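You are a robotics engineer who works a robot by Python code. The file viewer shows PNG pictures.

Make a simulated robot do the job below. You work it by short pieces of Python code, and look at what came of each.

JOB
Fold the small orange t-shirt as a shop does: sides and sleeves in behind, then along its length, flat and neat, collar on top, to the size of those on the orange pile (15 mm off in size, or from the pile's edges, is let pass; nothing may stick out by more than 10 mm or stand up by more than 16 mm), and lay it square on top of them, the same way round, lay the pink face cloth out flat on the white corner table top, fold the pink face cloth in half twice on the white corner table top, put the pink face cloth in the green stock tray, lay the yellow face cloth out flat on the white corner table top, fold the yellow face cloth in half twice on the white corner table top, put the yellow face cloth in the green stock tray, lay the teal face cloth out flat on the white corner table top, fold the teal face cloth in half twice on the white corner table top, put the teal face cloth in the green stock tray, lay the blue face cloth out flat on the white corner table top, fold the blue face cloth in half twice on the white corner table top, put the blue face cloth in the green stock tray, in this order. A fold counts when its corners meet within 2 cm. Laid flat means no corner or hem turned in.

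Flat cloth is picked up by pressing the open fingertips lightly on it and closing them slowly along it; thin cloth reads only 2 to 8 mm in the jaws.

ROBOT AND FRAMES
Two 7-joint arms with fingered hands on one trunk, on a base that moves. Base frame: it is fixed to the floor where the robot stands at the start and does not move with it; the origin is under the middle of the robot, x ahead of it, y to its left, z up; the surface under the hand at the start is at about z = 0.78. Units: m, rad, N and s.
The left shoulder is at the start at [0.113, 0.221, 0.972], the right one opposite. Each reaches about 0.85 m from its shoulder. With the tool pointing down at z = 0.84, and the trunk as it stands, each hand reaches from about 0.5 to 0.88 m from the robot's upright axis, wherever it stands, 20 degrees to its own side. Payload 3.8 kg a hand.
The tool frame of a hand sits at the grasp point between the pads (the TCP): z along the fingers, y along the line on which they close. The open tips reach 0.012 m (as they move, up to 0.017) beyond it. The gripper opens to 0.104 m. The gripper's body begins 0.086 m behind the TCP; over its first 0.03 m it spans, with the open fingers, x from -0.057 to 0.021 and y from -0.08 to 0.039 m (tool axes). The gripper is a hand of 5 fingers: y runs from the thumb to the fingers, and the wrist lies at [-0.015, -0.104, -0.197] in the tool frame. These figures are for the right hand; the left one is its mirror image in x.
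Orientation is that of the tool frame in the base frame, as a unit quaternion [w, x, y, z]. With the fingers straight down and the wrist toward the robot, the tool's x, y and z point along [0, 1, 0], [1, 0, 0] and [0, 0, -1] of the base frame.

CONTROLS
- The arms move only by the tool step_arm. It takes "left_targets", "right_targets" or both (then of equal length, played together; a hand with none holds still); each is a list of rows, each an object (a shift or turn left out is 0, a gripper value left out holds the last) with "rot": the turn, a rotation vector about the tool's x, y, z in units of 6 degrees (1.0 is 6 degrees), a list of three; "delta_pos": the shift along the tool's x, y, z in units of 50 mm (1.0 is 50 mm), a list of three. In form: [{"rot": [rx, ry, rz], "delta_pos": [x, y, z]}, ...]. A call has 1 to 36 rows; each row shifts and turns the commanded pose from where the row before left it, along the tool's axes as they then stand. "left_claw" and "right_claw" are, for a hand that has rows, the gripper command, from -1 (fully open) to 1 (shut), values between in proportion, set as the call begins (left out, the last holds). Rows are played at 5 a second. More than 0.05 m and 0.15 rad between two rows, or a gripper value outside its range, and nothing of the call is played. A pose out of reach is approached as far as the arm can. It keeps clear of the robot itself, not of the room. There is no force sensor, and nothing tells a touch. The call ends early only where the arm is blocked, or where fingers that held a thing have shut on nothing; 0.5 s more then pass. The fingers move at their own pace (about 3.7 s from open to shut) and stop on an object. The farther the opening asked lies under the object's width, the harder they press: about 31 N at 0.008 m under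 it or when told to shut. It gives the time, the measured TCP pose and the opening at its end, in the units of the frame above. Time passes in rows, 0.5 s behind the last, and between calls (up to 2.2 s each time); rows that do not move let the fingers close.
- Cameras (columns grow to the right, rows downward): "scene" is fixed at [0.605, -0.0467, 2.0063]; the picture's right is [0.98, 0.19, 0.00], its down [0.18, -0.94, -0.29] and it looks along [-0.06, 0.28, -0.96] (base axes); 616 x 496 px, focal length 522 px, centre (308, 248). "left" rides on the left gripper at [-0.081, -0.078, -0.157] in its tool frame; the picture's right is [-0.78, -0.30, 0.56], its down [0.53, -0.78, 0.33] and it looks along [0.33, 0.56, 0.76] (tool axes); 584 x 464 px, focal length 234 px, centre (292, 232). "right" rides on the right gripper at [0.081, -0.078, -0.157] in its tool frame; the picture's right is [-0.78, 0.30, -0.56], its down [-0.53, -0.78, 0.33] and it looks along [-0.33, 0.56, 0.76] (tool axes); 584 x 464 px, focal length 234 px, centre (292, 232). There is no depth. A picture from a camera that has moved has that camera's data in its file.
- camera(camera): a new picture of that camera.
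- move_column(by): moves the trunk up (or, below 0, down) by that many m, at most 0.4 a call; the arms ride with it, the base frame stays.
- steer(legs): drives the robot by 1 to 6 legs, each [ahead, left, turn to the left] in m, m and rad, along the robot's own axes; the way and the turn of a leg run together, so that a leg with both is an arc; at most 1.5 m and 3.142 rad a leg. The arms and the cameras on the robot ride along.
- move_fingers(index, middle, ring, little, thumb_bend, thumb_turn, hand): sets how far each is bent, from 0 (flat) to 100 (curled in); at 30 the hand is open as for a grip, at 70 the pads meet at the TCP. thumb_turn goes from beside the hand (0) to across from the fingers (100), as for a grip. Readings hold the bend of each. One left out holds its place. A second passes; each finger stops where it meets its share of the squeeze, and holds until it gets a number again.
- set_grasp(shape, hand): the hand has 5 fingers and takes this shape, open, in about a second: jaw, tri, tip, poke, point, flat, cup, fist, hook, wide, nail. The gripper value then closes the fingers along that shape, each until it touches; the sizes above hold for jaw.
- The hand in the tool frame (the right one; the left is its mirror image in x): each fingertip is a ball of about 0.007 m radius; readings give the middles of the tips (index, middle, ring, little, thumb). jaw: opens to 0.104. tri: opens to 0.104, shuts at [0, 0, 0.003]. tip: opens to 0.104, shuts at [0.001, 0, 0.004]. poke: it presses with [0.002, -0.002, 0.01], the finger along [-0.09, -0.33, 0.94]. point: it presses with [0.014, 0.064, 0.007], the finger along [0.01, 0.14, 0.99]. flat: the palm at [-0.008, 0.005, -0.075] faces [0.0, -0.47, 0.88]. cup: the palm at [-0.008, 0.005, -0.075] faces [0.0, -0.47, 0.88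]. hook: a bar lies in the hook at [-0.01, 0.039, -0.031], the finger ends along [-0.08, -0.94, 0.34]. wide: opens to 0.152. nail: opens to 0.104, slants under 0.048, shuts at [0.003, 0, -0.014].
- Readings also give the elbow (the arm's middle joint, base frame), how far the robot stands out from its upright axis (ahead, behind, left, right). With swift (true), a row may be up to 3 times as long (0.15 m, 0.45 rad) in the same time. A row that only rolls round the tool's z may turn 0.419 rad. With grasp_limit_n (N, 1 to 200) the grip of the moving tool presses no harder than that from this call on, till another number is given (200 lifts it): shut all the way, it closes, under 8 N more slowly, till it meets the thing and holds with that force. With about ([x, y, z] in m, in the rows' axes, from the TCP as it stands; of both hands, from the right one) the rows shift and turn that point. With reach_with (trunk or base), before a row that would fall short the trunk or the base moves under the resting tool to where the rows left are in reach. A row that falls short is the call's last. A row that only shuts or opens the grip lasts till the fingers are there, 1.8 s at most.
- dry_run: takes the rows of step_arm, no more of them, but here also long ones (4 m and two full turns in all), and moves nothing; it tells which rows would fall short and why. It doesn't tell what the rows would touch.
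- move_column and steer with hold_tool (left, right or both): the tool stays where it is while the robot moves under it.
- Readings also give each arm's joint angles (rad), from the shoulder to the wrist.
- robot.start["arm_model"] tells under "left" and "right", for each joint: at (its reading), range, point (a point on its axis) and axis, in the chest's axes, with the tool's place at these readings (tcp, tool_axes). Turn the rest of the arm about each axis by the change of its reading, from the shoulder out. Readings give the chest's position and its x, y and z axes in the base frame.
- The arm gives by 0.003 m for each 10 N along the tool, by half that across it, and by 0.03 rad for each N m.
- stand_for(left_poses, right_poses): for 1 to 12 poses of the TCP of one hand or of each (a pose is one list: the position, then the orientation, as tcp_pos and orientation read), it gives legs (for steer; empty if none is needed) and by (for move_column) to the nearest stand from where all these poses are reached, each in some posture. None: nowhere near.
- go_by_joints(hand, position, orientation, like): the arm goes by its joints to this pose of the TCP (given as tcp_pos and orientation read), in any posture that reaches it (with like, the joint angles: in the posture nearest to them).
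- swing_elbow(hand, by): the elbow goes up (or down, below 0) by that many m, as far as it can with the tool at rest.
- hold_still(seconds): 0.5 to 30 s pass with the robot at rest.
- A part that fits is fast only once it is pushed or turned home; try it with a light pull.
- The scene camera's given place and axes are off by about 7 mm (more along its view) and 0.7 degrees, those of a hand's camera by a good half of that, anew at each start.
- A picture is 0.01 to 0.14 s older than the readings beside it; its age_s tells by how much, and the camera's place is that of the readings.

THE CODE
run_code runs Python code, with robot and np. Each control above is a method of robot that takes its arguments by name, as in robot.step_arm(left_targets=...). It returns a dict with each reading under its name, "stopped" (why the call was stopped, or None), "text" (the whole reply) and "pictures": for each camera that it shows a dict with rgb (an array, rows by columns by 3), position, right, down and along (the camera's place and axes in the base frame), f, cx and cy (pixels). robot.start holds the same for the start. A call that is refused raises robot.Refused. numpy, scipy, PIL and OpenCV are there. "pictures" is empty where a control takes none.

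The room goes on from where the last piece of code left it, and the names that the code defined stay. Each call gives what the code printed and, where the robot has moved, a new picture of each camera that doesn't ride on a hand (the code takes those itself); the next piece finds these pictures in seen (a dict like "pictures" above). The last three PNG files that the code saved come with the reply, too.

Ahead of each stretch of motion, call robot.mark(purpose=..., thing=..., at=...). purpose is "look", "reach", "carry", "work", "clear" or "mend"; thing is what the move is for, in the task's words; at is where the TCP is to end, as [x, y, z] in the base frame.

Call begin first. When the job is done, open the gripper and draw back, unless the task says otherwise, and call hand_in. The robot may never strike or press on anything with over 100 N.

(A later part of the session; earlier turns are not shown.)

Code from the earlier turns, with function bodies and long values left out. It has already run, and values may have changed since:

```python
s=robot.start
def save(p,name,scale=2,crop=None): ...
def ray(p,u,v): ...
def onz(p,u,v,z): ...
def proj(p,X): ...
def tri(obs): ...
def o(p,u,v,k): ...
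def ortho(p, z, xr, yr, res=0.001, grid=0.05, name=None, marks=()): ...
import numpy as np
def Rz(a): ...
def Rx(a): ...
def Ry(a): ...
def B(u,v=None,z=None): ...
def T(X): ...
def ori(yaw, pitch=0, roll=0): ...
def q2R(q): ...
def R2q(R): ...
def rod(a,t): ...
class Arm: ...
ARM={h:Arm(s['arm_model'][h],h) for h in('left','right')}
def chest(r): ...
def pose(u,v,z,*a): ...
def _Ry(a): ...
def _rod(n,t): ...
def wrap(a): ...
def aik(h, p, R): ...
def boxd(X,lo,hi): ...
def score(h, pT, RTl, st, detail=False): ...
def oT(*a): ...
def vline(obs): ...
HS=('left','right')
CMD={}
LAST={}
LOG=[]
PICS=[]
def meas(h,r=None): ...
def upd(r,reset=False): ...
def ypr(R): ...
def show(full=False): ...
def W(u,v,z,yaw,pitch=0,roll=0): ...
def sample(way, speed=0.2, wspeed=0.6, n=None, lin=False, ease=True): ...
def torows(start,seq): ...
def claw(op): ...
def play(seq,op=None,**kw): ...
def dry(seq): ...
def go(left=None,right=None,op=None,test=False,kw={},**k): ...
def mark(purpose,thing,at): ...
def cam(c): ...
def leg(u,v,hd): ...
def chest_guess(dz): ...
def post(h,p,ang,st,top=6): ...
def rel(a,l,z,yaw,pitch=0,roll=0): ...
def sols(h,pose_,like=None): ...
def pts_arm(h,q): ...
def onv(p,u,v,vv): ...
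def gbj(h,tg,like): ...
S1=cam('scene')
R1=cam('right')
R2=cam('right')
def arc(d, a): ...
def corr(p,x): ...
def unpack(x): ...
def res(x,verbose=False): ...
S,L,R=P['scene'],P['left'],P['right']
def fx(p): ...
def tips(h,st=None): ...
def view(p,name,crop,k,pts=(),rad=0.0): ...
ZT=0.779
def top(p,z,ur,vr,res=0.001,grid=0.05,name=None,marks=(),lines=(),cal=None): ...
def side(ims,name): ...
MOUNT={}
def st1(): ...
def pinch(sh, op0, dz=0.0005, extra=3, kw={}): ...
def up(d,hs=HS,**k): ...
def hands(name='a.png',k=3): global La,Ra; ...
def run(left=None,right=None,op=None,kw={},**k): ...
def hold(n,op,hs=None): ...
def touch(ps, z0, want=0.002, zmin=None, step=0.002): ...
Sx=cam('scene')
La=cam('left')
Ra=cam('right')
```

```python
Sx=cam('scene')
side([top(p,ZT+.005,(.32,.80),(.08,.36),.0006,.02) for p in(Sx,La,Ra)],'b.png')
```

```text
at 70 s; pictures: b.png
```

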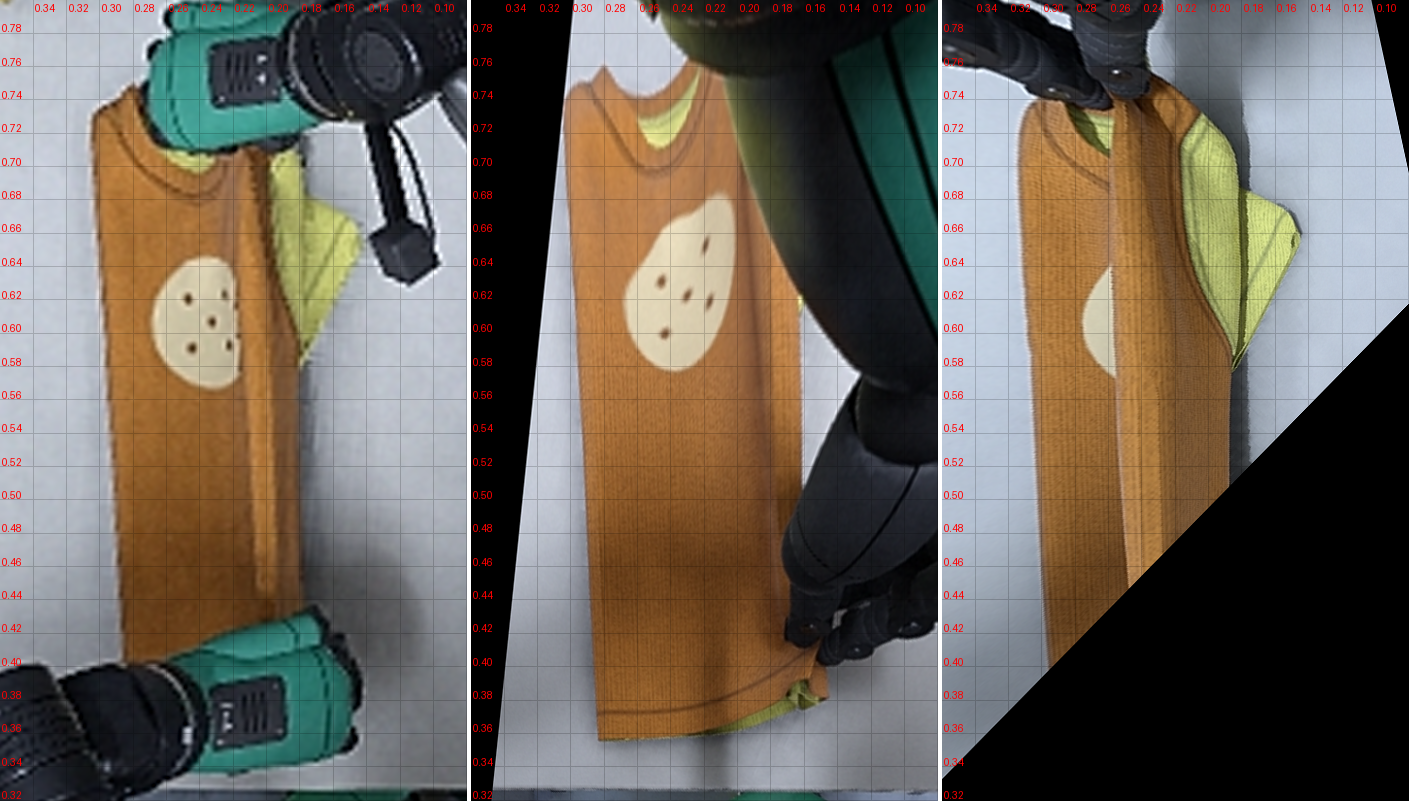

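```python
run([W(.392,.142,.836,-86,-17),W(.393,.121,.804,-86,-18)],[W(.711,.163,.838,94,13),W(.712,.137,.806,94,12)],speed=.07)
mark('clear','small orange t-shirt',W(.393,.11,.86,-86))
hold(4,{'left':.03,'right':.03})
run([W(.393,.112,.815,-86,-15),W(.393,.11,.85,-80,-8)],[W(.712,.128,.817,94,10),W(.71,.128,.85,88,5)],speed=.1,op={'left':.04,'right':.04})
show();hands('a.png',2.5);Sx=cam('scene')
side([top(p,ZT+.006,(.32,.80),(.06,.34),.0006,.02) for p in(Sx,La,Ra)],'b.png')
```

```text
left T [0.3927 0.1108 0.8494] ypr [-79.9  -8.    0.2] err [-0.3  0.8 -0.6] open 0.0398 elb [0.19 0.44 1.02] q [ 1.08 -0.25 -1.52  1.58  1.19 -1.3  -0.44]
right T [0.7092 0.1276 0.8503] ypr [87.8  5.  -0.1] err [-0.8 -0.4  0.3] open 0.04 elb [ 0.44 -0.17  1.05] q [-0.36  1.09  0.5   1.64  1.75 -1.14 -1.03]
t 76.9 base [0.089 0.163] 46.0 chest [0.087 0.166 1.176] pitch 6.6 [-0.248, 0.209]
at 77 s; pictures: scene, a.png, b.png
```

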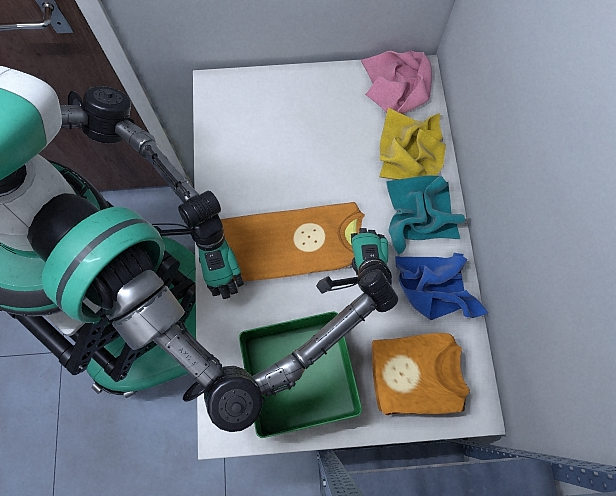

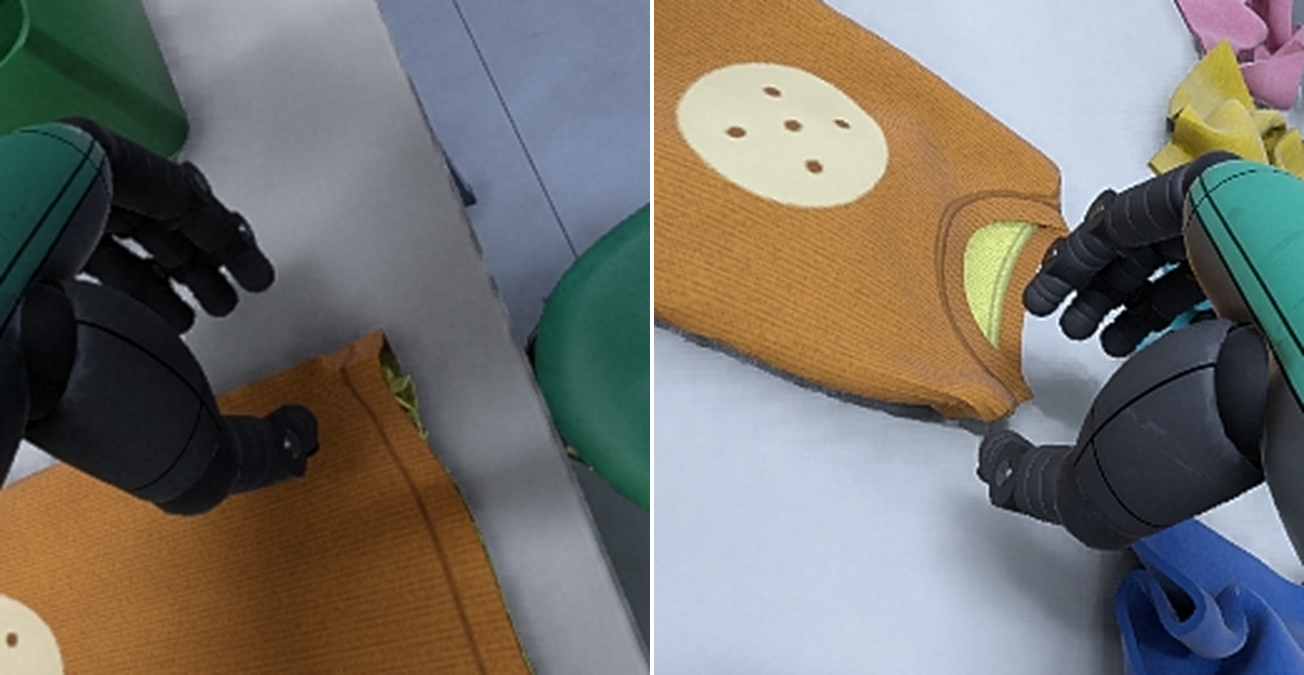

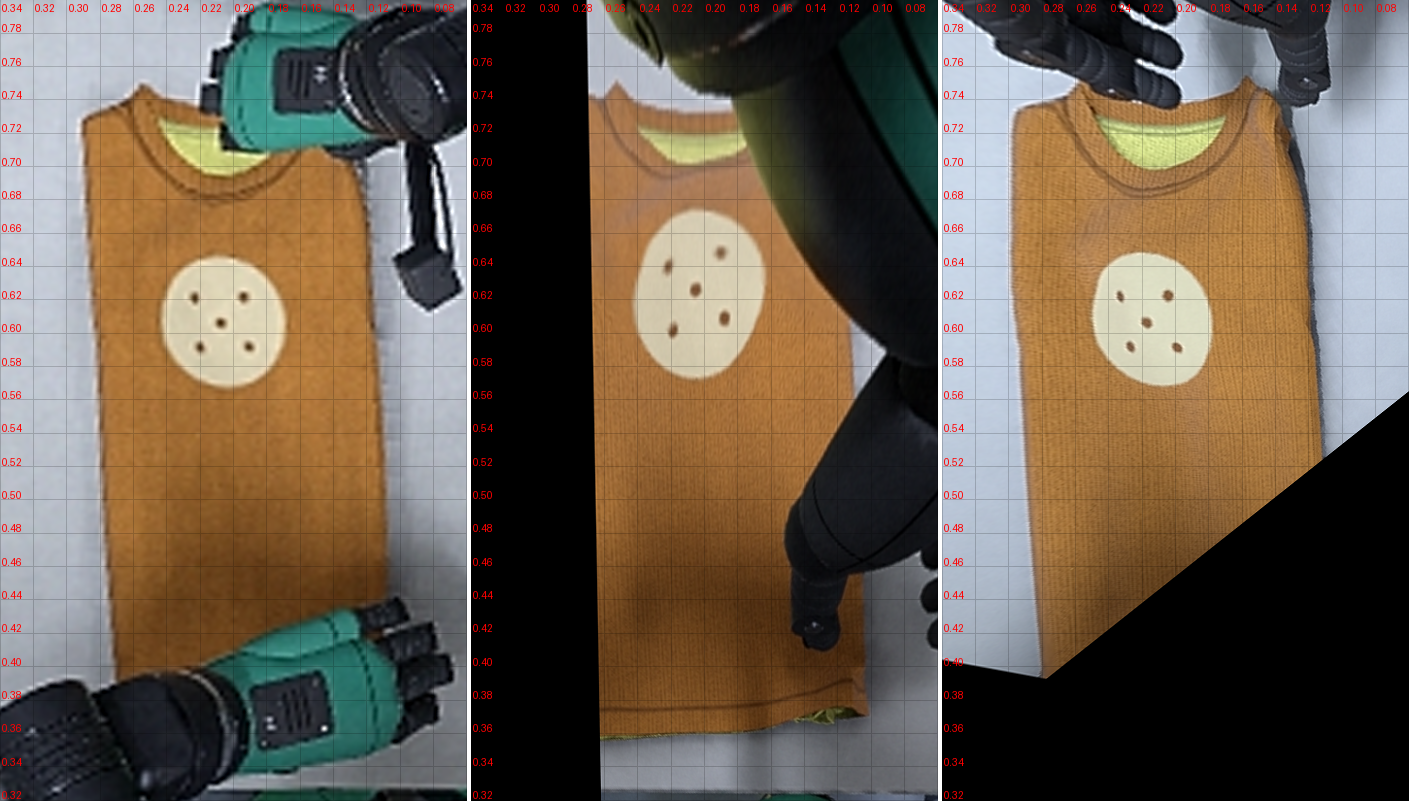

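```python
def bear(p,u,v,k):
    o_,d=ray(fx(p),u/k,v/k);o_=T(o_);d=T(d);return o_[:2],d[:2]/np.linalg.norm(d[:2])
Ls=dict(S_l=bear(S,815,1238,2.5),S_r=bear(S,903,1238,2.5),R_up=bear(R,1166,236,2),R_lo=bear(R,1166,320,2),R2_up=bear(R2,850,0,1.5),R2_lo=bear(R2,875,100,1.5),R1_up=bear(R1,875,325,1.5),R1_lo=bear(R1,875,425,1.5))
for k,(o_,d) in Ls.items():
    print(k,o_.round(3),d.round(3),'v at u=.58,.61,.64:',[round(o_[1]+d[1]*(u-o_[0])/d[0],3) for u in(.58,.61,.64)])
print('foot',T(onz(fx(R2),275/1.5,437/1.5,0)).round(3))
print('shelf board corner',[T(onz(fx(R),765/2,188/2,z)).round(3) for z in(.7,.8,.9)],T(tri([o(fx(R),765,188,2),o(fx(R1),662,246,1.5),o(fx(R2),580,272,1.5)])[0]))
```

```text
S_l [ 0.57  -0.206] [ 0.157 -0.988] v at u=.58,.61,.64: [np.float64(-0.27), np.float64(-0.459), np.float64(-0.648)]
S_r [ 0.57  -0.206] [ 0.504 -0.863] v at u=.58,.61,.64: [np.float64(-0.223), np.float64(-0.275), np.float64(-0.326)]
R_up [0.378 0.035] [ 0.587 -0.81 ] v at u=.58,.61,.64: [np.float64(-0.244), np.float64(-0.285), np.float64(-0.326)]
R_lo [0.378 0.035] [ 0.503 -0.864] v at u=.58,.61,.64: [np.float64(-0.312), np.float64(-0.363), np.float64(-0.415)]
R2_up [ 0.323 -0.304] [ 1.    -0.013] v at u=.58,.61,.64: [np.float64(-0.307), np.float64(-0.308), np.float64(-0.308)]
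R2_lo [ 0.323 -0.304] [ 0.986 -0.168] v at u=.58,.61,.64: [np.float64(-0.348), np.float64(-0.353), np.float64(-0.358)]
R1_up [ 0.354 -0.09 ] [ 0.79  -0.613] v at u=.58,.61,.64: [np.float64(-0.266), np.float64(-0.289), np.float64(-0.312)]
R1_lo [ 0.354 -0.09 ] [ 0.677 -0.736] v at u=.58,.61,.64: [np.float64(-0.336), np.float64(-0.369), np.float64(-0.402)]
foot [ 0.585 -0.319  0.   ]
shelf board corner [array([ 1.849, -0.861,  0.7  ]), array([ 1.563, -0.687,  0.8  ]), array([ 1.277, -0.513,  0.9  ])] [ 0.96761015 -0.35692969  0.95678726]
at 77 s; pictures: none, as the robot has not moved
```

```python
def roomd(X):
    d=np.minimum(0.717-X[...,1],1.003-X[...,0])
    d=np.minimum(d,boxd(X,[.326,-.282,.70],[1.0,.72,.779]))
    d=np.minimum(d,boxd(X,[.42,-.25,.7],[.685,0.0,.885]))
    d=np.minimum(d,boxd(X,[.585,-1.3,0],[1.0,-.308,2.0]))
    d=np.minimum(d,boxd(X,[-.12,.64,.98],[.06,.72,1.06]))
    return d
def umax(hd): h=np.radians(hd);return .326-.025-(.14*np.cos(h)+.135*abs(np.sin(h)))
ST=np.array([(umax(hd)-du,v,hd,dz) for hd in(-20,-10,0,10) for du in(0,.02) for v in(-.05,0,.03,.06,.1,.14) for dz in(.085,.17)])
PL=[((.548,.265,.79),(-7,3,-10)),((.66,.25,1.08),(-7,35,-15)),((.92,-.074,1.06),(-15,45,-20)),((.742,-.074,.862),(-15,5,-22))]
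PR=[((.548,.128,.79),(13,3,10)),((.66,.113,1.08),(5,35,5)),((.92,-.21,1.06),(0,45,0)),((.742,-.21,.862),(0,5,0))]
sc=np.array([score('left',np.array(p),oT(*a),ST) for p,a in PL]+[score('right',np.array(p),oT(*a),ST) for p,a in PR])
for i in np.argsort(-sc.min(0))[:14]: print(ST[i].round(3),sc[:,i].round(2))
```

```text
[ 0.141 -0.05   0.     0.17 ] [0.39 0.24 0.51 0.5  0.28 0.39 0.17 0.17]
[  0.12  -0.05 -10.     0.17] [0.37 0.2  0.66 0.5  0.28 0.25 0.17 0.17]
[0.141 0.    0.    0.17 ] [0.32 0.16 0.38 0.5  0.28 0.5  0.17 0.17]
[  0.14  -0.05 -10.     0.17] [0.32 0.14 0.81 0.5  0.28 0.26 0.17 0.17]
[0.141 0.03  0.    0.17 ] [0.28 0.13 0.29 0.5  0.28 0.5  0.17 0.17]
[  0.12   0.   -10.     0.17] [0.29 0.12 0.53 0.5  0.28 0.42 0.17 0.17]
[0.141 0.06  0.    0.17 ] [0.26 0.12 0.19 0.5  0.28 0.42 0.17 0.17]
[ 0.161 -0.05   0.     0.17 ] [0.34 0.17 0.66 0.5  0.28 0.36 0.11 0.17]
[ 0.14 -0.05 10.    0.17] [0.5  0.37 0.19 0.5  0.28 0.43 0.11 0.17]
[0.161 0.    0.    0.17 ] [0.26 0.1  0.53 0.5  0.28 0.47 0.12 0.17]
[  0.12   0.03 -10.     0.17] [0.25 0.09 0.44 0.5  0.28 0.52 0.17 0.17]
[ 0.14   0.06  10.     0.085] [0.1  0.2  0.08 0.42 0.15 0.25 0.13 0.17]
[ 0.12   0.03  10.     0.085] [0.19 0.28 0.07 0.47 0.27 0.35 0.09 0.17]
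[0.161 0.03  0.    0.17 ] [0.23 0.06 0.43 0.5  0.28 0.44 0.16 0.17]
at 77 s; pictures: none, as the robot has not moved
```

```python
Lp=[p for p in PICS if p['name']=='left']
print(len(Lp),[round(p['state']['clock'],1) for p in Lp])
p=Lp[4]
side([view(p,'a.png',(330,60,450,240),4),view(Lp[10],'a.png',(340,150,460,330),4),view(R2,'a.png',(0,230,180,440),3.4)],'a.png')
print('foot R',T(onz(fx(p),570/1.5,237/1.5,0)).round(3),T(onz(fx(p),563/1.5,237/1.5,0.03)).round(3),'foot L',T(onz(fx(p),683/1.5,570/1.5,0)).round(3),'R2',T(onz(fx(R2),180/1.5,476/1.5,0)).round(3))
top(S1,0.2,(-.3,.4),(-.45,.4),.0015,name='b.png');
```

```text
18 [0.0, 11.7, 15.2, 25.4, 28.0, 31.1, 33.4, 35.8, 39.0, 41.9, 46.0, 48.2, 49.8, 53.6, 58.8, 63.3, 67.5, 76.9]
foot R [ 0.367 -0.219  0.   ] [ 0.384 -0.207  0.03 ] foot L [0.366 0.687 0.   ] R2 [ 0.361 -0.25   0.   ]
at 77 s; pictures: a.png, b.png
```

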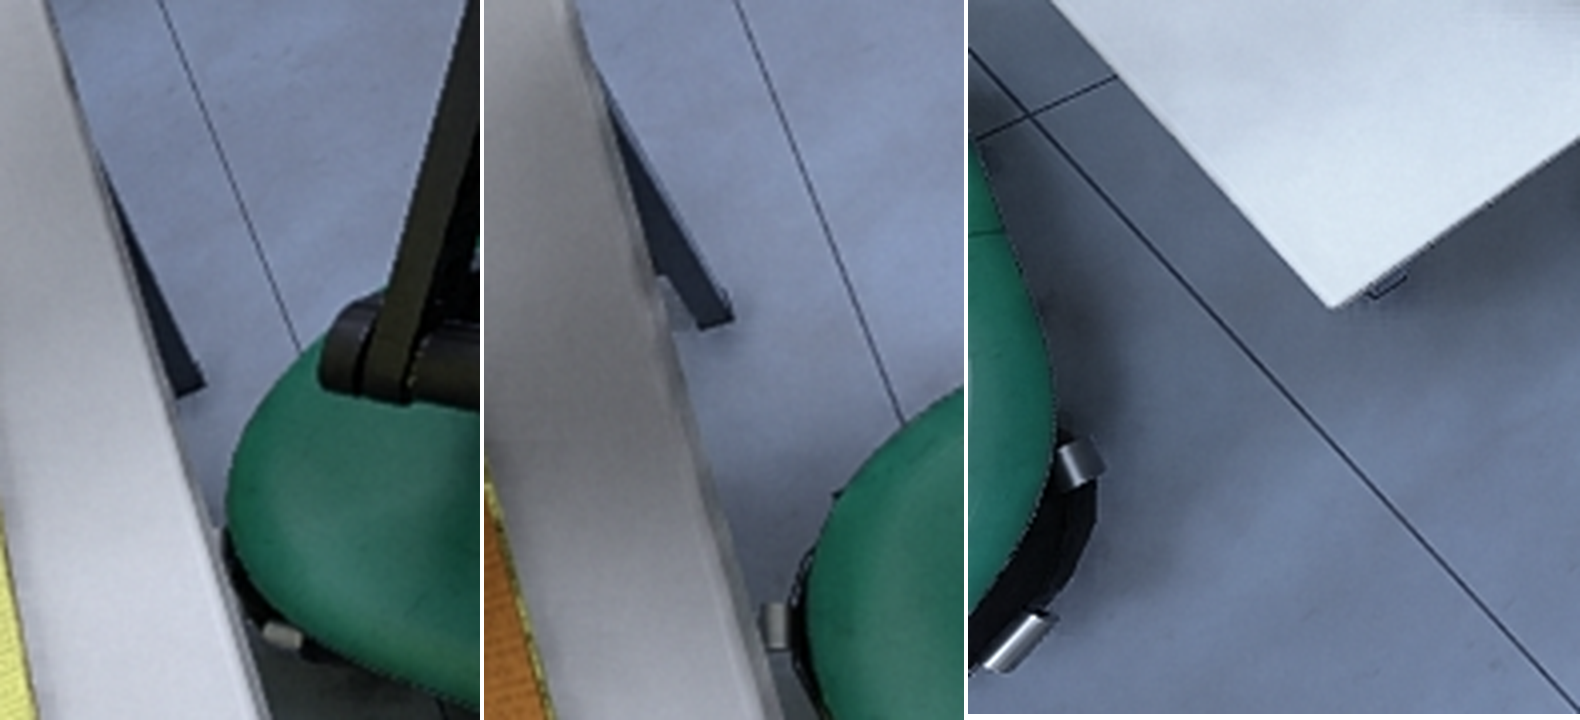

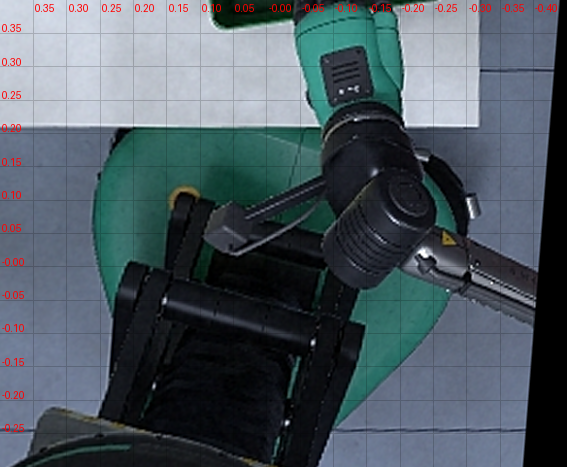

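```python
mark('reach','small orange t-shirt',W(.548,.265,.80,0))
run([W(.46,.20,.875,-55,0,-3),W(.548,.27,.86,-22,3,-10)],[W(.69,.115,.875,72),W(.66,.105,.88,55)],speed=.2,wspeed=.65)
d,a=leg(.138,.04,0);lg=arc(d,a);print(lg)
r=upd(robot.steer(legs=[lg],hold_tool='both'),True);show()
Sx=cam('scene');La=cam('left');Ra=cam('right')
side([top(p,ZT+.006,(.32,.80),(.06,.34),.0006,.02) for p in(Sx,La,Ra)],'b.png')
```

```text
[-0.0027636324742758315, -0.13584820885825175, -0.8024739659408788]
left T [0.5483 0.269  0.8602] ypr [-22.3   3.  -10.1] err [0. 0. 0.] open 0.0398 elb [0.19 0.55 1.05] q [ 1.25  0.3  -1.45  1.64  1.07 -0.87  0.4 ]
right T [0.6594 0.1029 0.8799] ypr [54.6  0.1  0.2] err [0. 0. 0.] open 0.04 elb [ 0.41 -0.25  1.08] q [-0.4   1.24  0.38  2.11  1.2  -0.94  0.07]
t 81.4 base [0.105 0.14 ] 35.4 chest [0.107 0.142 1.176] pitch 6.6 [-0.248, 0.208]
at 81 s; pictures: scene, b.png
```

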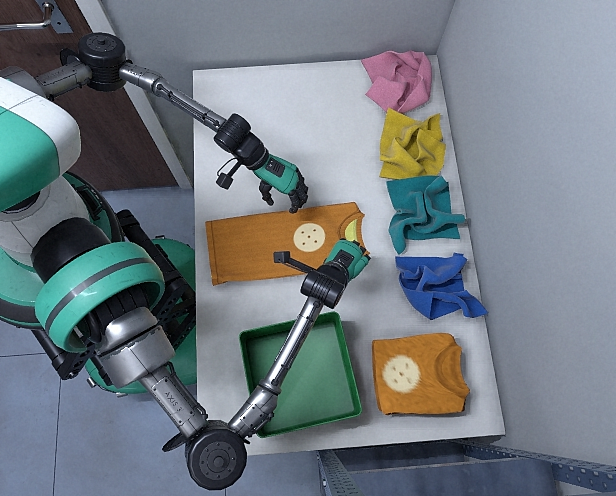

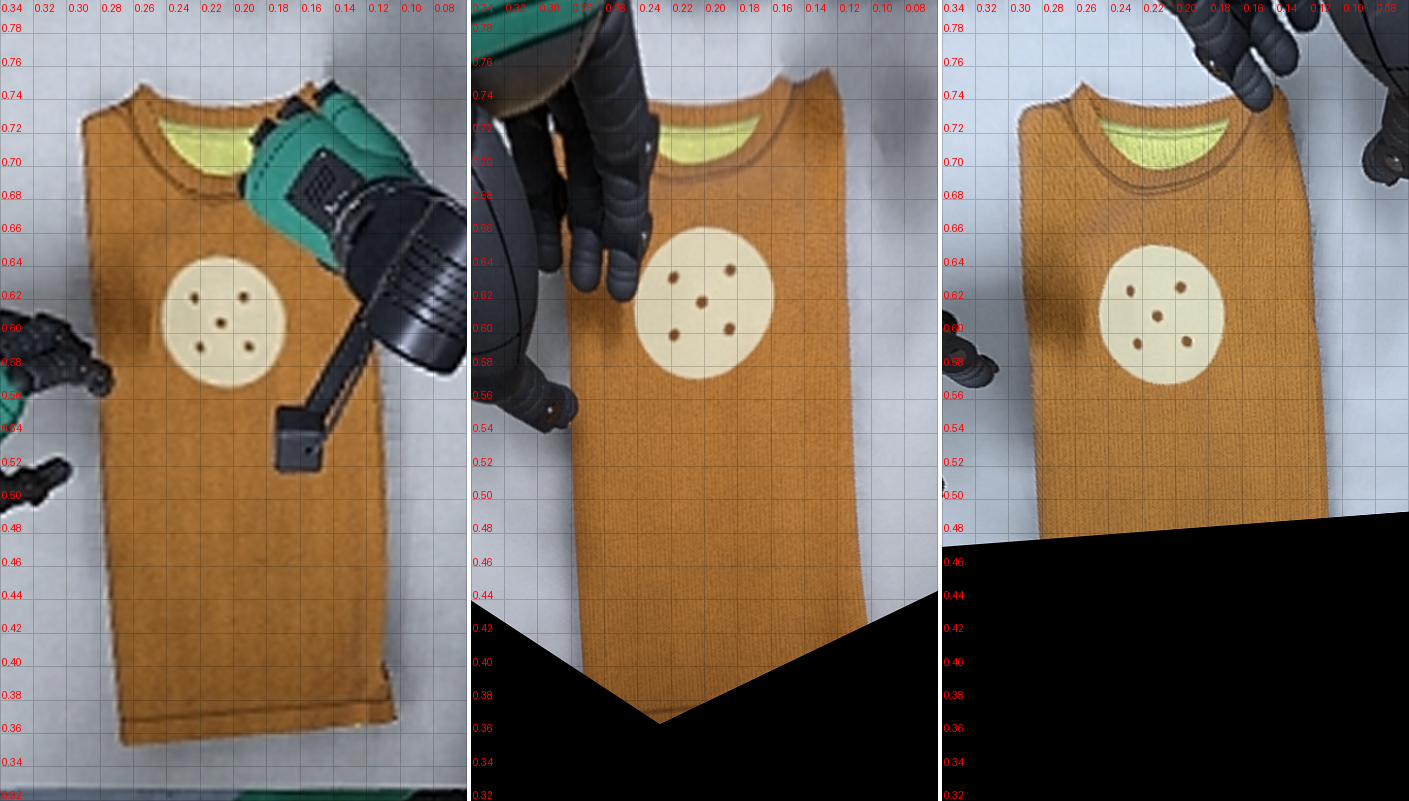

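```python
print(r['text'][:600]);print(r['stopped']);print([k for k in r if k not in s])
```

```text
clock: 81.4
left_tcp_pos: [0.4565, 0.4057, 0.8602]
left_orientation: [0.078, 0.743, 0.663, -0.048]
left_opening: 0.0398
left_shape: jaw
left_bend: [55.0, 55.0, 54.0, 55.0, 55.0, 100.0]
left_fingertips: [[-0.006, 0.0273, 0.0042], [0.0103, 0.0266, 0.0038], [0.0276, 0.0278, 0.0001], [0.0417, 0.0294, -0.0132], [-0.0001, -0.0278, 0.0023]]
left_joint angles: [1.248, 0.304, -1.447, 1.642, 1.07, -0.873, 0.398]
left_elbow: [0.0378, 0.577, 1.053]
right_tcp_pos: [0.6079, 0.2754, 0.8799]
right_orientation: [-0.002, 0.173, 0.985, 0.001]
right_opening: 0.04
right_shape: jaw
right_bend: [55.0, 55.0, 54.0, 55
None
['cut short']
at 81 s; pictures: none, as the robot has not moved
```

```python
print(r['cut short'])
def upd(r,reset=False):
    for k in list(LAST):
        if k not in s: del LAST[k]
    LAST.update({k:v for k,v in r.items() if k not in('pictures',)});LOG.append({k:v for k,v in r.items() if k not in('pictures','text')})
    ex={k:v for k,v in r.items() if k not in s}
    if ex: print('EXTRA',ex)
    if reset or r.get('stopped'):
        for h in HS: CMD[h]=meas(h)
    if r.get('stopped'): print('STOPPED:',r['stopped'])
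    return r
print([(l['clock'],k,l[k]) for l in LOG for k in l if k not in s])
```

```text
leg 1
[(11.7, "left joints allow a turn about the tool's z of", [0.175, -0.873]), (11.7, "right joints allow a turn about the tool's z of", [3.142, -2.967]), (28.0, "left joints allow a turn about the tool's z of", [1.745, -3.142]), (28.0, "right joints allow a turn about the tool's z of", [1.396, -0.349]), (29.2, "left joints allow a turn about the tool's z of", [1.745, -3.142]), (29.2, "right joints allow a turn about the tool's z of", [1.222, -0.349]), (29.7, "left joints allow a turn about the tool's z of", [1.745, -3.142]), (29.7, "right joints allow a turn about the tool's z of", [1.222, -0.175]), (30.4, "left joints allow a turn about the tool's z of", [1.745, -3.142]), (30.4, "right joints allow a turn about the tool's z of", [1.222, -0.175]), (31.1, "left joints allow a turn about the tool's z of", [1.745, -3.142]), (31.1, "right joints allow a turn about the tool's z of", [1.222, -0.175]), (33.4, "left joints allow a turn about the tool's z of", [1.745, -3.142]), (33.4, "right joints allow a turn about the tool's z of", [1.396, -0.349]), (35.8, "left joints allow a turn about the tool's z of", [1.92, -2.967]), (35.8, "right joints allow a turn about the tool's z of", [2.443, -1.222]), (39.0, "left joints allow a turn about the tool's z of", [2.443, -3.316]), (39.0, "right joints allow a turn about the tool's z of", [3.142, -2.793]), (41.9, "left joints allow a turn about the tool's z of", [1.396, -1.571]), (41.9, "right joints allow a turn about the tool's z of", [1.92, -2.967]), (44.3, "left joints allow a turn about the tool's z of", [0.698, -0.873]), (44.3, "right joints allow a turn about the tool's z of", [0.175, -2.793]), (46.0, "left joints allow a turn about the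 tool's z of", [0.698, -0.873]), (46.0, "right joints allow a turn about the tool's z of", [0.175, -2.793]), (48.2, "left joints allow a turn about the tool's z of", [0.0, -0.873]), (48.2, "right joints allow a turn about the tool's z of", [0.524, -2.269]), (49.8, "left joints allow a turn about the tool's z of", [0.698, -1.047]), (51.3, "left joints allow a turn about the tool's z of", [0.524, -1.222]), (51.3, "right joints allow a turn about the tool's z of", [0.349, -2.269]), (53.6, "left joints allow a turn about the tool's z of", [0.698, -1.222]), (53.6, "right joints allow a turn about the tool's z of", [0.349, -2.269]), (58.8, "left joints allow a turn about the tool's z of", [2.443, -3.316]), (58.8, "right joints allow a turn about the tool's z of", [3.491, -2.269]), (63.3, "left joints allow a turn about the tool's z of", [1.047, -1.396]), (63.3, "right joints allow a turn about the tool's z of", [0.698, -2.094]), (67.5, "left joints allow a turn about the tool's z of", [0.524, -0.873]), (67.5, "right joints allow a turn about the tool's z of", [3.665, -2.094]), (74.3, "left joints allow a turn about the tool's z of", [0.0, -1.047]), (74.3, "right joints allow a turn about the tool's z of", [3.84, -2.094]), (75.8, "left joints allow a turn about the tool's z of", [0.0, -1.047]), (75.8, "right joints allow a turn about the tool's z of", [3.84, -2.094]), (76.9, "left joints allow a turn about the tool's z of", [0.349, -0.873]), (76.9, "right joints allow a turn about the tool's z of", [3.491, -2.269]), (79.2, "left joints allow a turn about the tool's z of", [1.047, -1.396]), (79.2, "right joints allow a turn about the tool's z of", [2.094, -3.142]), (81.4, 'cut short', 'leg 1')]
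at 81 s; pictures: none, as the robot has not moved
```

```python
ob=[o(fx(Lp[4]),572,36,1.5),o(fx(Lp[8]),571,241,1.3),o(fx(Lp[14]),543,262,1.3)]
X,e=tri(ob);print(T(X),e)
b=Lp[4]['state']['chest position'];hd=Lp[4]['state']['robot x, y, heading'][2];relb=Rz(-hd)@(X-np.array([b[0],b[1],0]));print('rel',relb)
b=LAST['chest position'];hd=LAST['robot x, y, heading'][2];Xn=np.array([b[0],b[1],0])+Rz(hd)@relb;print('now',T(Xn))
ob=[o(fx(Lp[8]),572,62,1.3),o(fx(Lp[14]),508,82,1.3)];X2,e=tri(ob);print('plate',T(X2),e)
view(Sx,'a.png',(60,250,260,420),4,[Xn]);
```

```text
[0.26053536 0.1666463  0.74840734] [0.0005, 0.0013, 0.0013]
rel [ 0.12069916 -0.12427525  0.74840734]
now [0.27699214 0.11093831 0.74840734]
plate [0.23857694 0.14123168 0.94539908] [0.0008, 0.0008]
at 81 s; pictures: a.png
```

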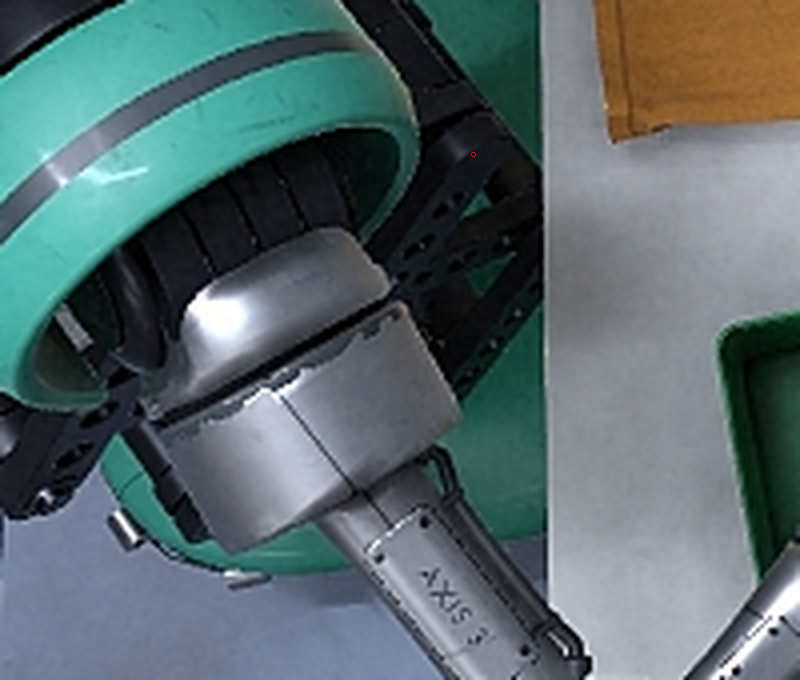

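```python
def upd(r,reset=False):
    for k in list(LAST):
        if k not in s: del LAST[k]
    LAST.update({k:v for k,v in r.items() if k not in('pictures',)});LOG.append({k:v for k,v in r.items() if k not in('pictures','text')})
    ex={k:v for k,v in r.items() if k not in s and 'joints allow' not in k}
    if ex: print('EXTRA',ex)
    if reset or r.get('stopped'):
        for h in HS: CMD[h]=meas(h)
    if r.get('stopped'): print('STOPPED:',r['stopped'])
    return r
d,a=leg(.138,.04,0);lg=arc(d,a);print(lg)
r=upd(robot.steer(legs=[lg],hold_tool='both'),True);show();print(r['text'][-300:])
```

```text
[0.0005485060878318204, -0.10717298977252722, -0.6174739659408788]
EXTRA {'cut short': 'leg 1'}
left T [0.5481 0.2691 0.8603] ypr [-22.5   3.1 -10.1] err [0. 0. 0.] open 0.0398 elb [0.19 0.55 1.05] q [ 1.24  0.38 -1.44  1.7   1.06 -0.87  0.41]
right T [0.6593 0.1026 0.8801] ypr [54.7 -0.   0.2] err [0. 0. 0.] open 0.04 elb [ 0.43 -0.26  1.11] q [-0.26  1.38  0.17  2.1   1.23 -0.84  0.14]
t 82.7 base [0.106 0.135] 33.2 chest [0.11  0.137 1.176] pitch 6.6 [-0.248, 0.208]
 [0.483, -0.1381, 1.114]
trunk travel left (down, up): [-0.248, 0.208]
robot x, y, heading: [0.0663, 0.1581, 0.85]
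stands out: [0.52, 0.36, 0.36, 0.58]
chest position: [0.0694, 0.1617, 1.1761]
chest axes: [[0.657, 0.7451, -0.115], [-0.7501, 0.6614, 0.0001], [0.0761, 0.0862, 0.9934]]
cut short: leg 1
at 83 s; pictures: scene
```

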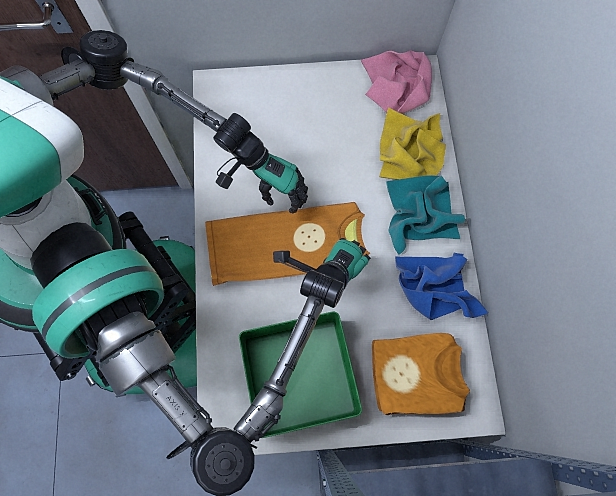

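```python
mark('mend','small orange t-shirt',CMD['right'])
r=upd(robot.swing_elbow(hand='right',by=-0.11),True);show()
mark('reach','small orange t-shirt',W(.548,.265,.80,0))
d,a=leg(.138,.04,0);lg=arc(d,a)
r=upd(robot.steer(legs=[lg],hold_tool='both'),True);show()
```

```text
left T [0.5481 0.269  0.8604] ypr [-22.5   3.  -10. ] err [0. 0. 0.] open 0.0398 elb [0.19 0.55 1.05] q [ 1.24  0.37 -1.44  1.69  1.06 -0.87  0.41]
right T [0.6594 0.1027 0.8802] ypr [54.6 -0.   0.1] err [0. 0. 0.] open 0.04 elb [ 0.4  -0.23  1.01] q [-0.07  0.97  0.19  2.1   1.06 -1.18 -0.04]
t 84.0 base [0.106 0.135] 33.2 chest [0.11  0.137 1.176] pitch 6.6 [-0.248, 0.208]
left T [0.5451 0.2767 0.8598] ypr [-22.1   3.1 -10. ] err [0. 0. 0.] open 0.0398 elb [0.21 0.56 1.15] q [ 1.    1.54 -1.3   2.26  1.07 -0.56  0.57]
right T [0.6584 0.1109 0.8801] ypr [55.3 -0.1  0.3] err [0. 0. 0.] open 0.04 elb [ 0.4  -0.21  0.97] q [ 0.86  0.19 -0.79  1.58  0.74 -1.33 -0.09]
t 89.5 base [0.137 0.043] 0.3 chest [0.142 0.044 1.175] pitch 6.6 [-0.247, 0.209]
at 89 s; pictures: scene
```

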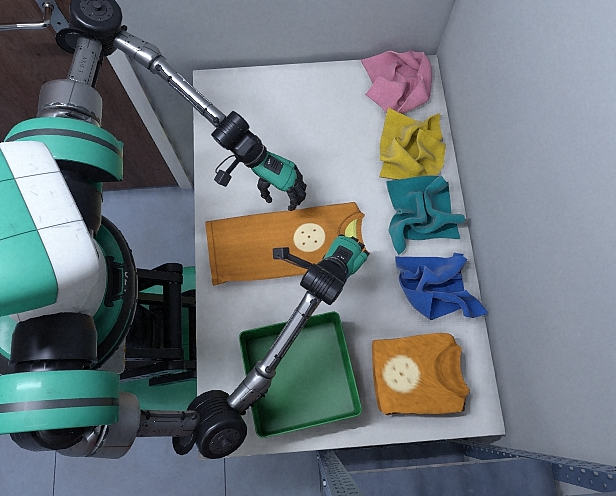

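```python
pL=(.5445,.264,-9,3,-11);pR=(.5515,.130,15,3,11)
mark('reach','small orange t-shirt',W(.5445,.264,.795,0))
run([W(.545,.27,.845,-14,3,-11),W(pL[0],pL[1],.825,*pL[2:])],[W(.59,.118,.86,32,2,7),W(pR[0],pR[1],.825,*pR[2:])],speed=.14,wspeed=.55,op={'left':.04,'right':.04})
show();La=cam('left');Ra=cam('right');print('cams',T(La['position']).round(3),T(Ra['position']).round(3))
side([top(La,ZT+.008,(.46,.66),(.08,.32),.0005,.02,marks=T(tips('left'))[[0,1,2,4]],cal=MOUNT['left']),top(Ra,ZT+.008,(.46,.66),(.08,.32),.0005,.02,marks=T(tips('right'))[[0,1,2,4]],cal=MOUNT['right'])],'b.png')
```

```text
left T [0.5446 0.2644 0.8244] ypr [ -9.4   3.2 -11. ] err [ 0.1  0.4 -0.6] open 0.0398 elb [0.23 0.55 1.13] q [ 0.9   1.46 -1.34  2.29  0.57 -0.64  1.15]
right T [0.551  0.1306 0.8248] ypr [14.9  3.  10.9] err [-0.5  0.6 -0.2] open 0.04 elb [ 0.3  -0.22  0.9 ] q [ 0.46  0.23 -0.94  1.99  0.05 -1.37  0.86]
t 91.5 base [0.137 0.043] 0.3 chest [0.142 0.045 1.176] pitch 6.6 [-0.247, 0.209]
cams [0.451 0.228 0.99 ] [0.455 0.159 0.989]
at 91 s; pictures: scene, b.png
```

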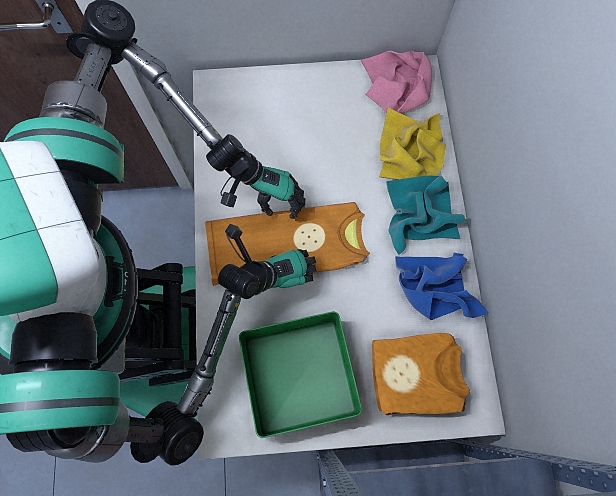

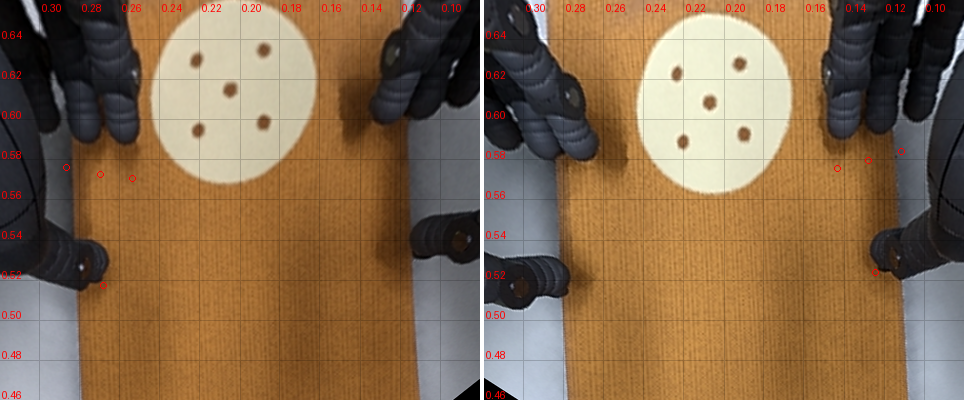

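```python
pL=(.5455,.263,-9,3,-11);pR=(.5505,.131,15,3,11)
touch({'left':pL,'right':pR},.792,zmin=.784)
mark('work','small orange t-shirt',W(.6,.264,1.05,0))
pinch({'left':0,'right':0},.04);st1();hands('a.png',2.5);show()
```

```text
{'left': (0.792, np.float64(2.2)), 'right': (0.792, np.float64(2.0))}
l cz 0.7925 err [ 0.1 -0.2  2. ] op 0.0 tipz [0.7917 0.7887 0.7905] b [69.0, 71.0, 72.0, 71.0, 69.0, 100.0] | r cz 0.7925 err [-0.7  0.1  2.3] op 0.0 tipz [0.7913 0.7891 0.7907] b [68.0, 70.0, 72.0, 72.0, 70.0, 100.0]
left T [0.5456 0.2628 0.7945] ypr [ -9.1   3.4 -11. ] err [ 0.1 -0.2  2. ] open 0.0 elb [0.23 0.55 1.12] q [ 0.84  1.4  -1.35  2.22  0.45 -0.62  1.22]
right T [0.5498 0.1311 0.7948] ypr [15.1  3.3 11. ] err [-0.7  0.1  2.3] open 0.0 elb [ 0.29 -0.22  0.9 ] q [ 0.42  0.24 -0.96  1.94  0.02 -1.28  0.87]
t 97.2 base [0.137 0.043] 0.3 chest [0.141 0.044 1.176] pitch 6.6 [-0.247, 0.209]
at 97 s; pictures: scene, a.png
```

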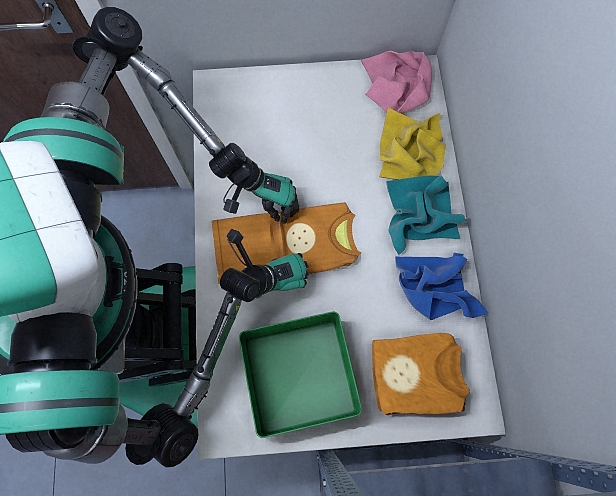

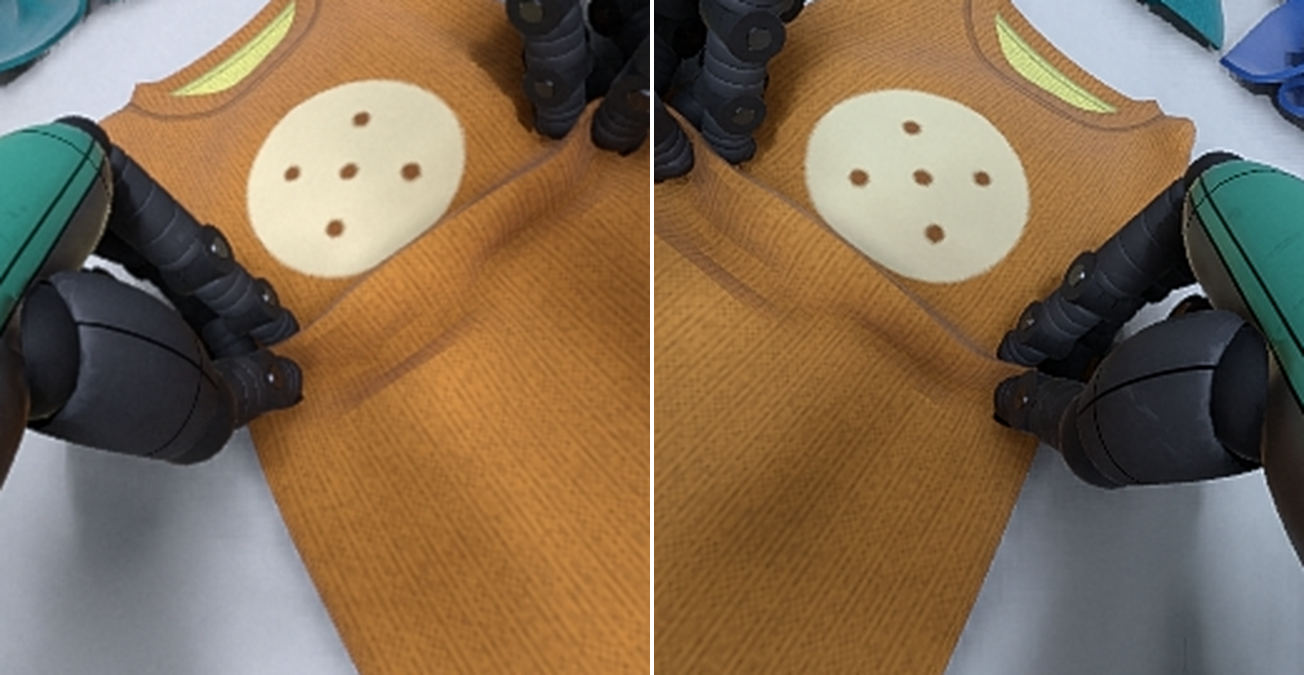

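```python
def pair(u,v,z,aL,aR,w=.134,rot=0):
    d=np.array([-np.sin(np.radians(rot)),np.cos(np.radians(rot))])*w/2
    return W(u+d[0],v+d[1],z,*aL),W(u-d[0],v-d[1],z,*aR)
ws=[pair(.56,.197,.825,(-9,5,-11),(15,5,11),.133,2),pair(.63,.199,.905,(-10,15,-13),(12,15,9),.134,2),pair(.70,.20,.985,(-12,25,-15),(9,25,6),.135,1),pair(.715,.20,1.05,(-13,30,-17),(6,30,4),.135,0)]
run([w[0] for w in ws],[w[1] for w in ws],speed=.12)
show();La=cam('left');Ra=cam('right');side([view(La,'a.png',(150,150,500,464),2),view(Ra,'a.png',(84,150,434,464),2)],'a.png');print('cams',T(La['position']).round(3),T(Ra['position']).round(3))
```

```text
left T [0.7146 0.2679 1.05  ] ypr [-12.9  30.1 -17. ] err [-0.4  0.4  0. ] open 0.0 elb [0.27 0.54 1.14] q [ 1.22  1.33 -1.1   2.06  0.85 -0.56  1.01]
right T [0.7149 0.1328 1.0504] ypr [ 6.2 30.1  3.8] err [-0.1  0.3  0.4] open 0.0 elb [ 0.42 -0.17  1.  ] q [ 1.01  0.08 -0.92  1.78 -0.1  -1.46  0.93]
t 100.8 base [0.137 0.043] 0.3 chest [0.142 0.045 1.175] pitch 6.7 [-0.247, 0.209]
cams [0.562 0.252 1.167] [0.562 0.193 1.152]
at 101 s; pictures: scene, a.png
```

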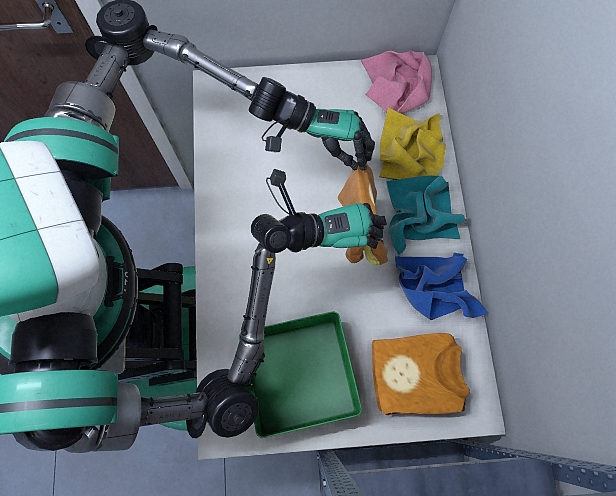

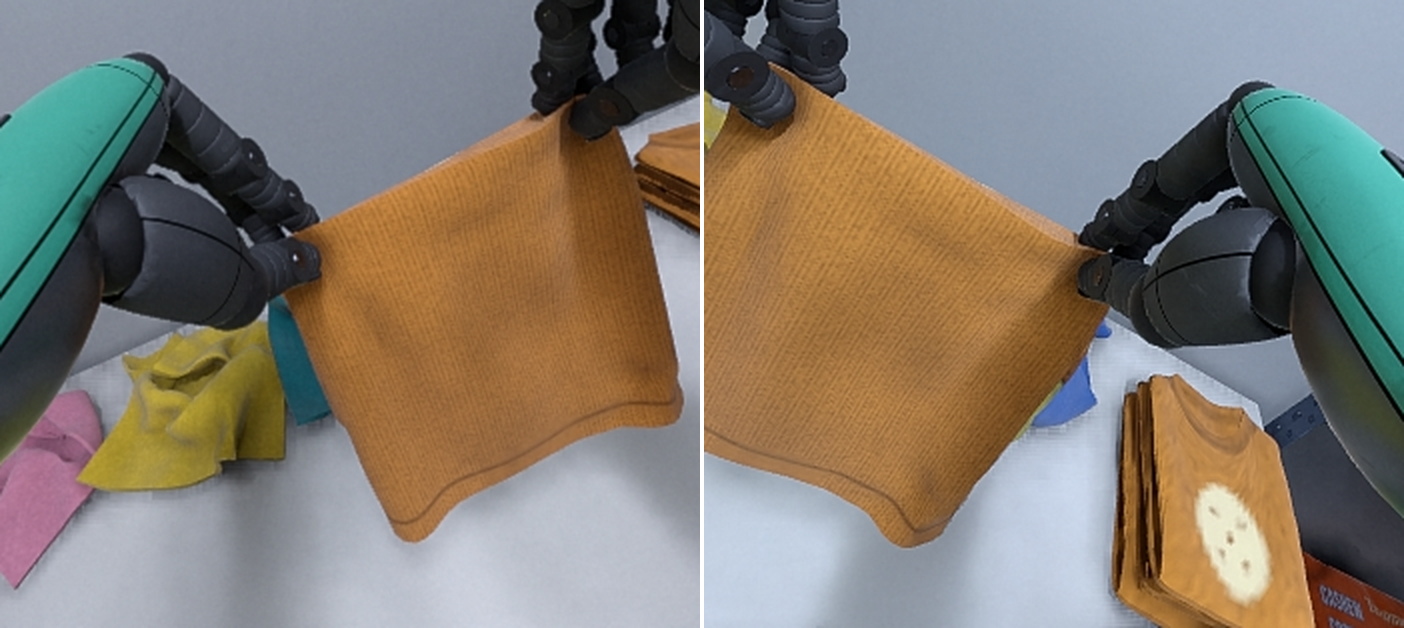

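```python
Sx=cam('scene');view(Sx,'a.png',(325,150,405,280),8)
for nm,a_,b_ in(('hemL',(150+412/2,150+541/2),None),('hemR',(150+680/2,150+415/2),(84+(908-704)/2,150+546/2))):
    if b_: X,e=tri([(fx(La),*a_),(fx(Ra),*b_)]);print(nm,T(X).round(3),e)
print(T(tri([(fx(La),150+412/2,150+541/2),(fx(Sx),339,198)])[0]),T(tri([(fx(La),150+680/2,150+415/2),(fx(Sx),349,260)])[0]))
```

```text
hemR [0.687 0.118 0.857] [0.002, 0.002]
[0.68436903 0.27634857 0.85687438] [0.68910431 0.11883593 0.85958023]
at 103 s; pictures: a.png
```

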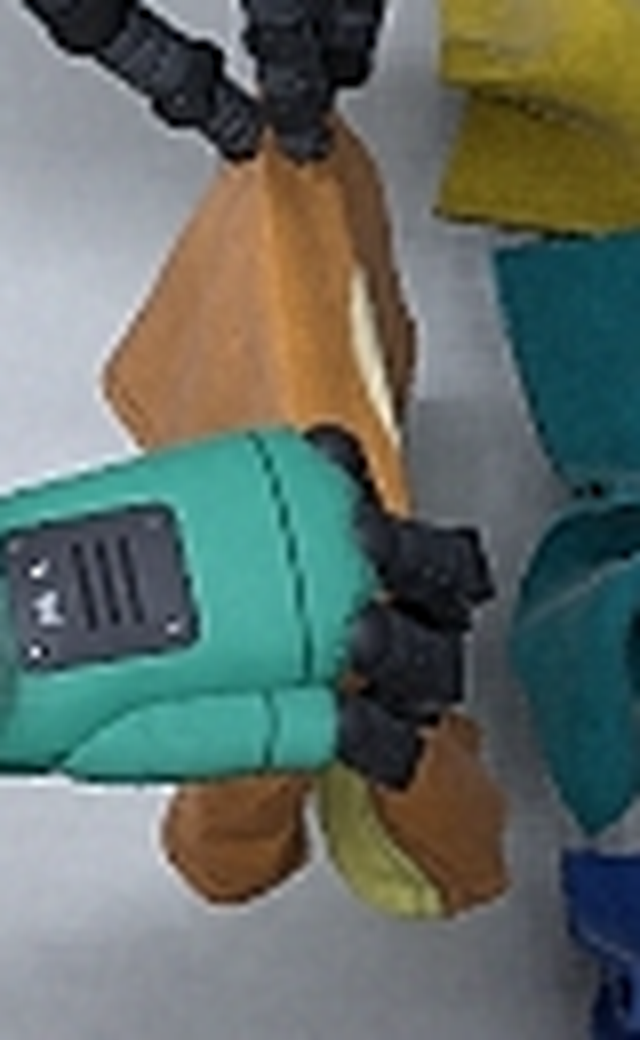

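```python
def clear(h):
    c,cR=chest(LAST);p,Rm,ps,ax=ARM[h].fk(LAST[h+'_joint angles']);E_,W_=T(c+cR@ps[3]),T(c+cR@ps[5])
    pts=np.array([E_+(W_-E_)*f for f in np.linspace(0,1,12)]);rad=np.r_[.055,.05,[.035]*8,.045,.045];d=roomd(pts)-rad
    print(h,'clearance',d.min().round(3),'at',pts[d.argmin()].round(2),'wrist',W_.round(3))
mark('carry','small orange t-shirt',W(.737,-.142,.872,0))
ws=[pair(.80,.10,1.08,(-14,32,-19),(3,32,2),.135),pair(.87,-.06,1.08,(-15,33,-21),(0,33,0),.135)]
run([w[0] for w in ws],[w[1] for w in ws],speed=.14);show();clear('right');clear('left')
Sx=cam('scene');top(S1,.885,(.38,.74),(-.30,.04),.0005,.02,name='a.png');
```

```text
left T [0.8696 0.0071 1.0804] ypr [-15.  33. -21.] err [-0.4 -0.4  0.4] open 0.0 elb [0.46 0.33 1.11] q [ 1.44  0.31 -1.16  1.25  0.55 -0.71  1.1 ]
right T [ 0.8701 -0.1279  1.0804] ypr [-0.1 33.1 -0. ] err [ 0.1 -0.4  0.4] open 0.0 elb [ 0.42 -0.29  1.04] q [ 1.11  0.48 -0.64  1.51  0.25 -1.04  0.62]
t 106.3 base [0.137 0.043] 0.3 chest [0.142 0.045 1.175] pitch 6.7 [-0.247, 0.209]
right clearance 0.061 at [ 0.54 -0.22  1.11] wrist [ 0.675 -0.142  1.19 ]
left clearance 0.263 at [0.69 0.11 1.18] wrist [0.695 0.109 1.177]
at 106 s; pictures: scene, a.png
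```

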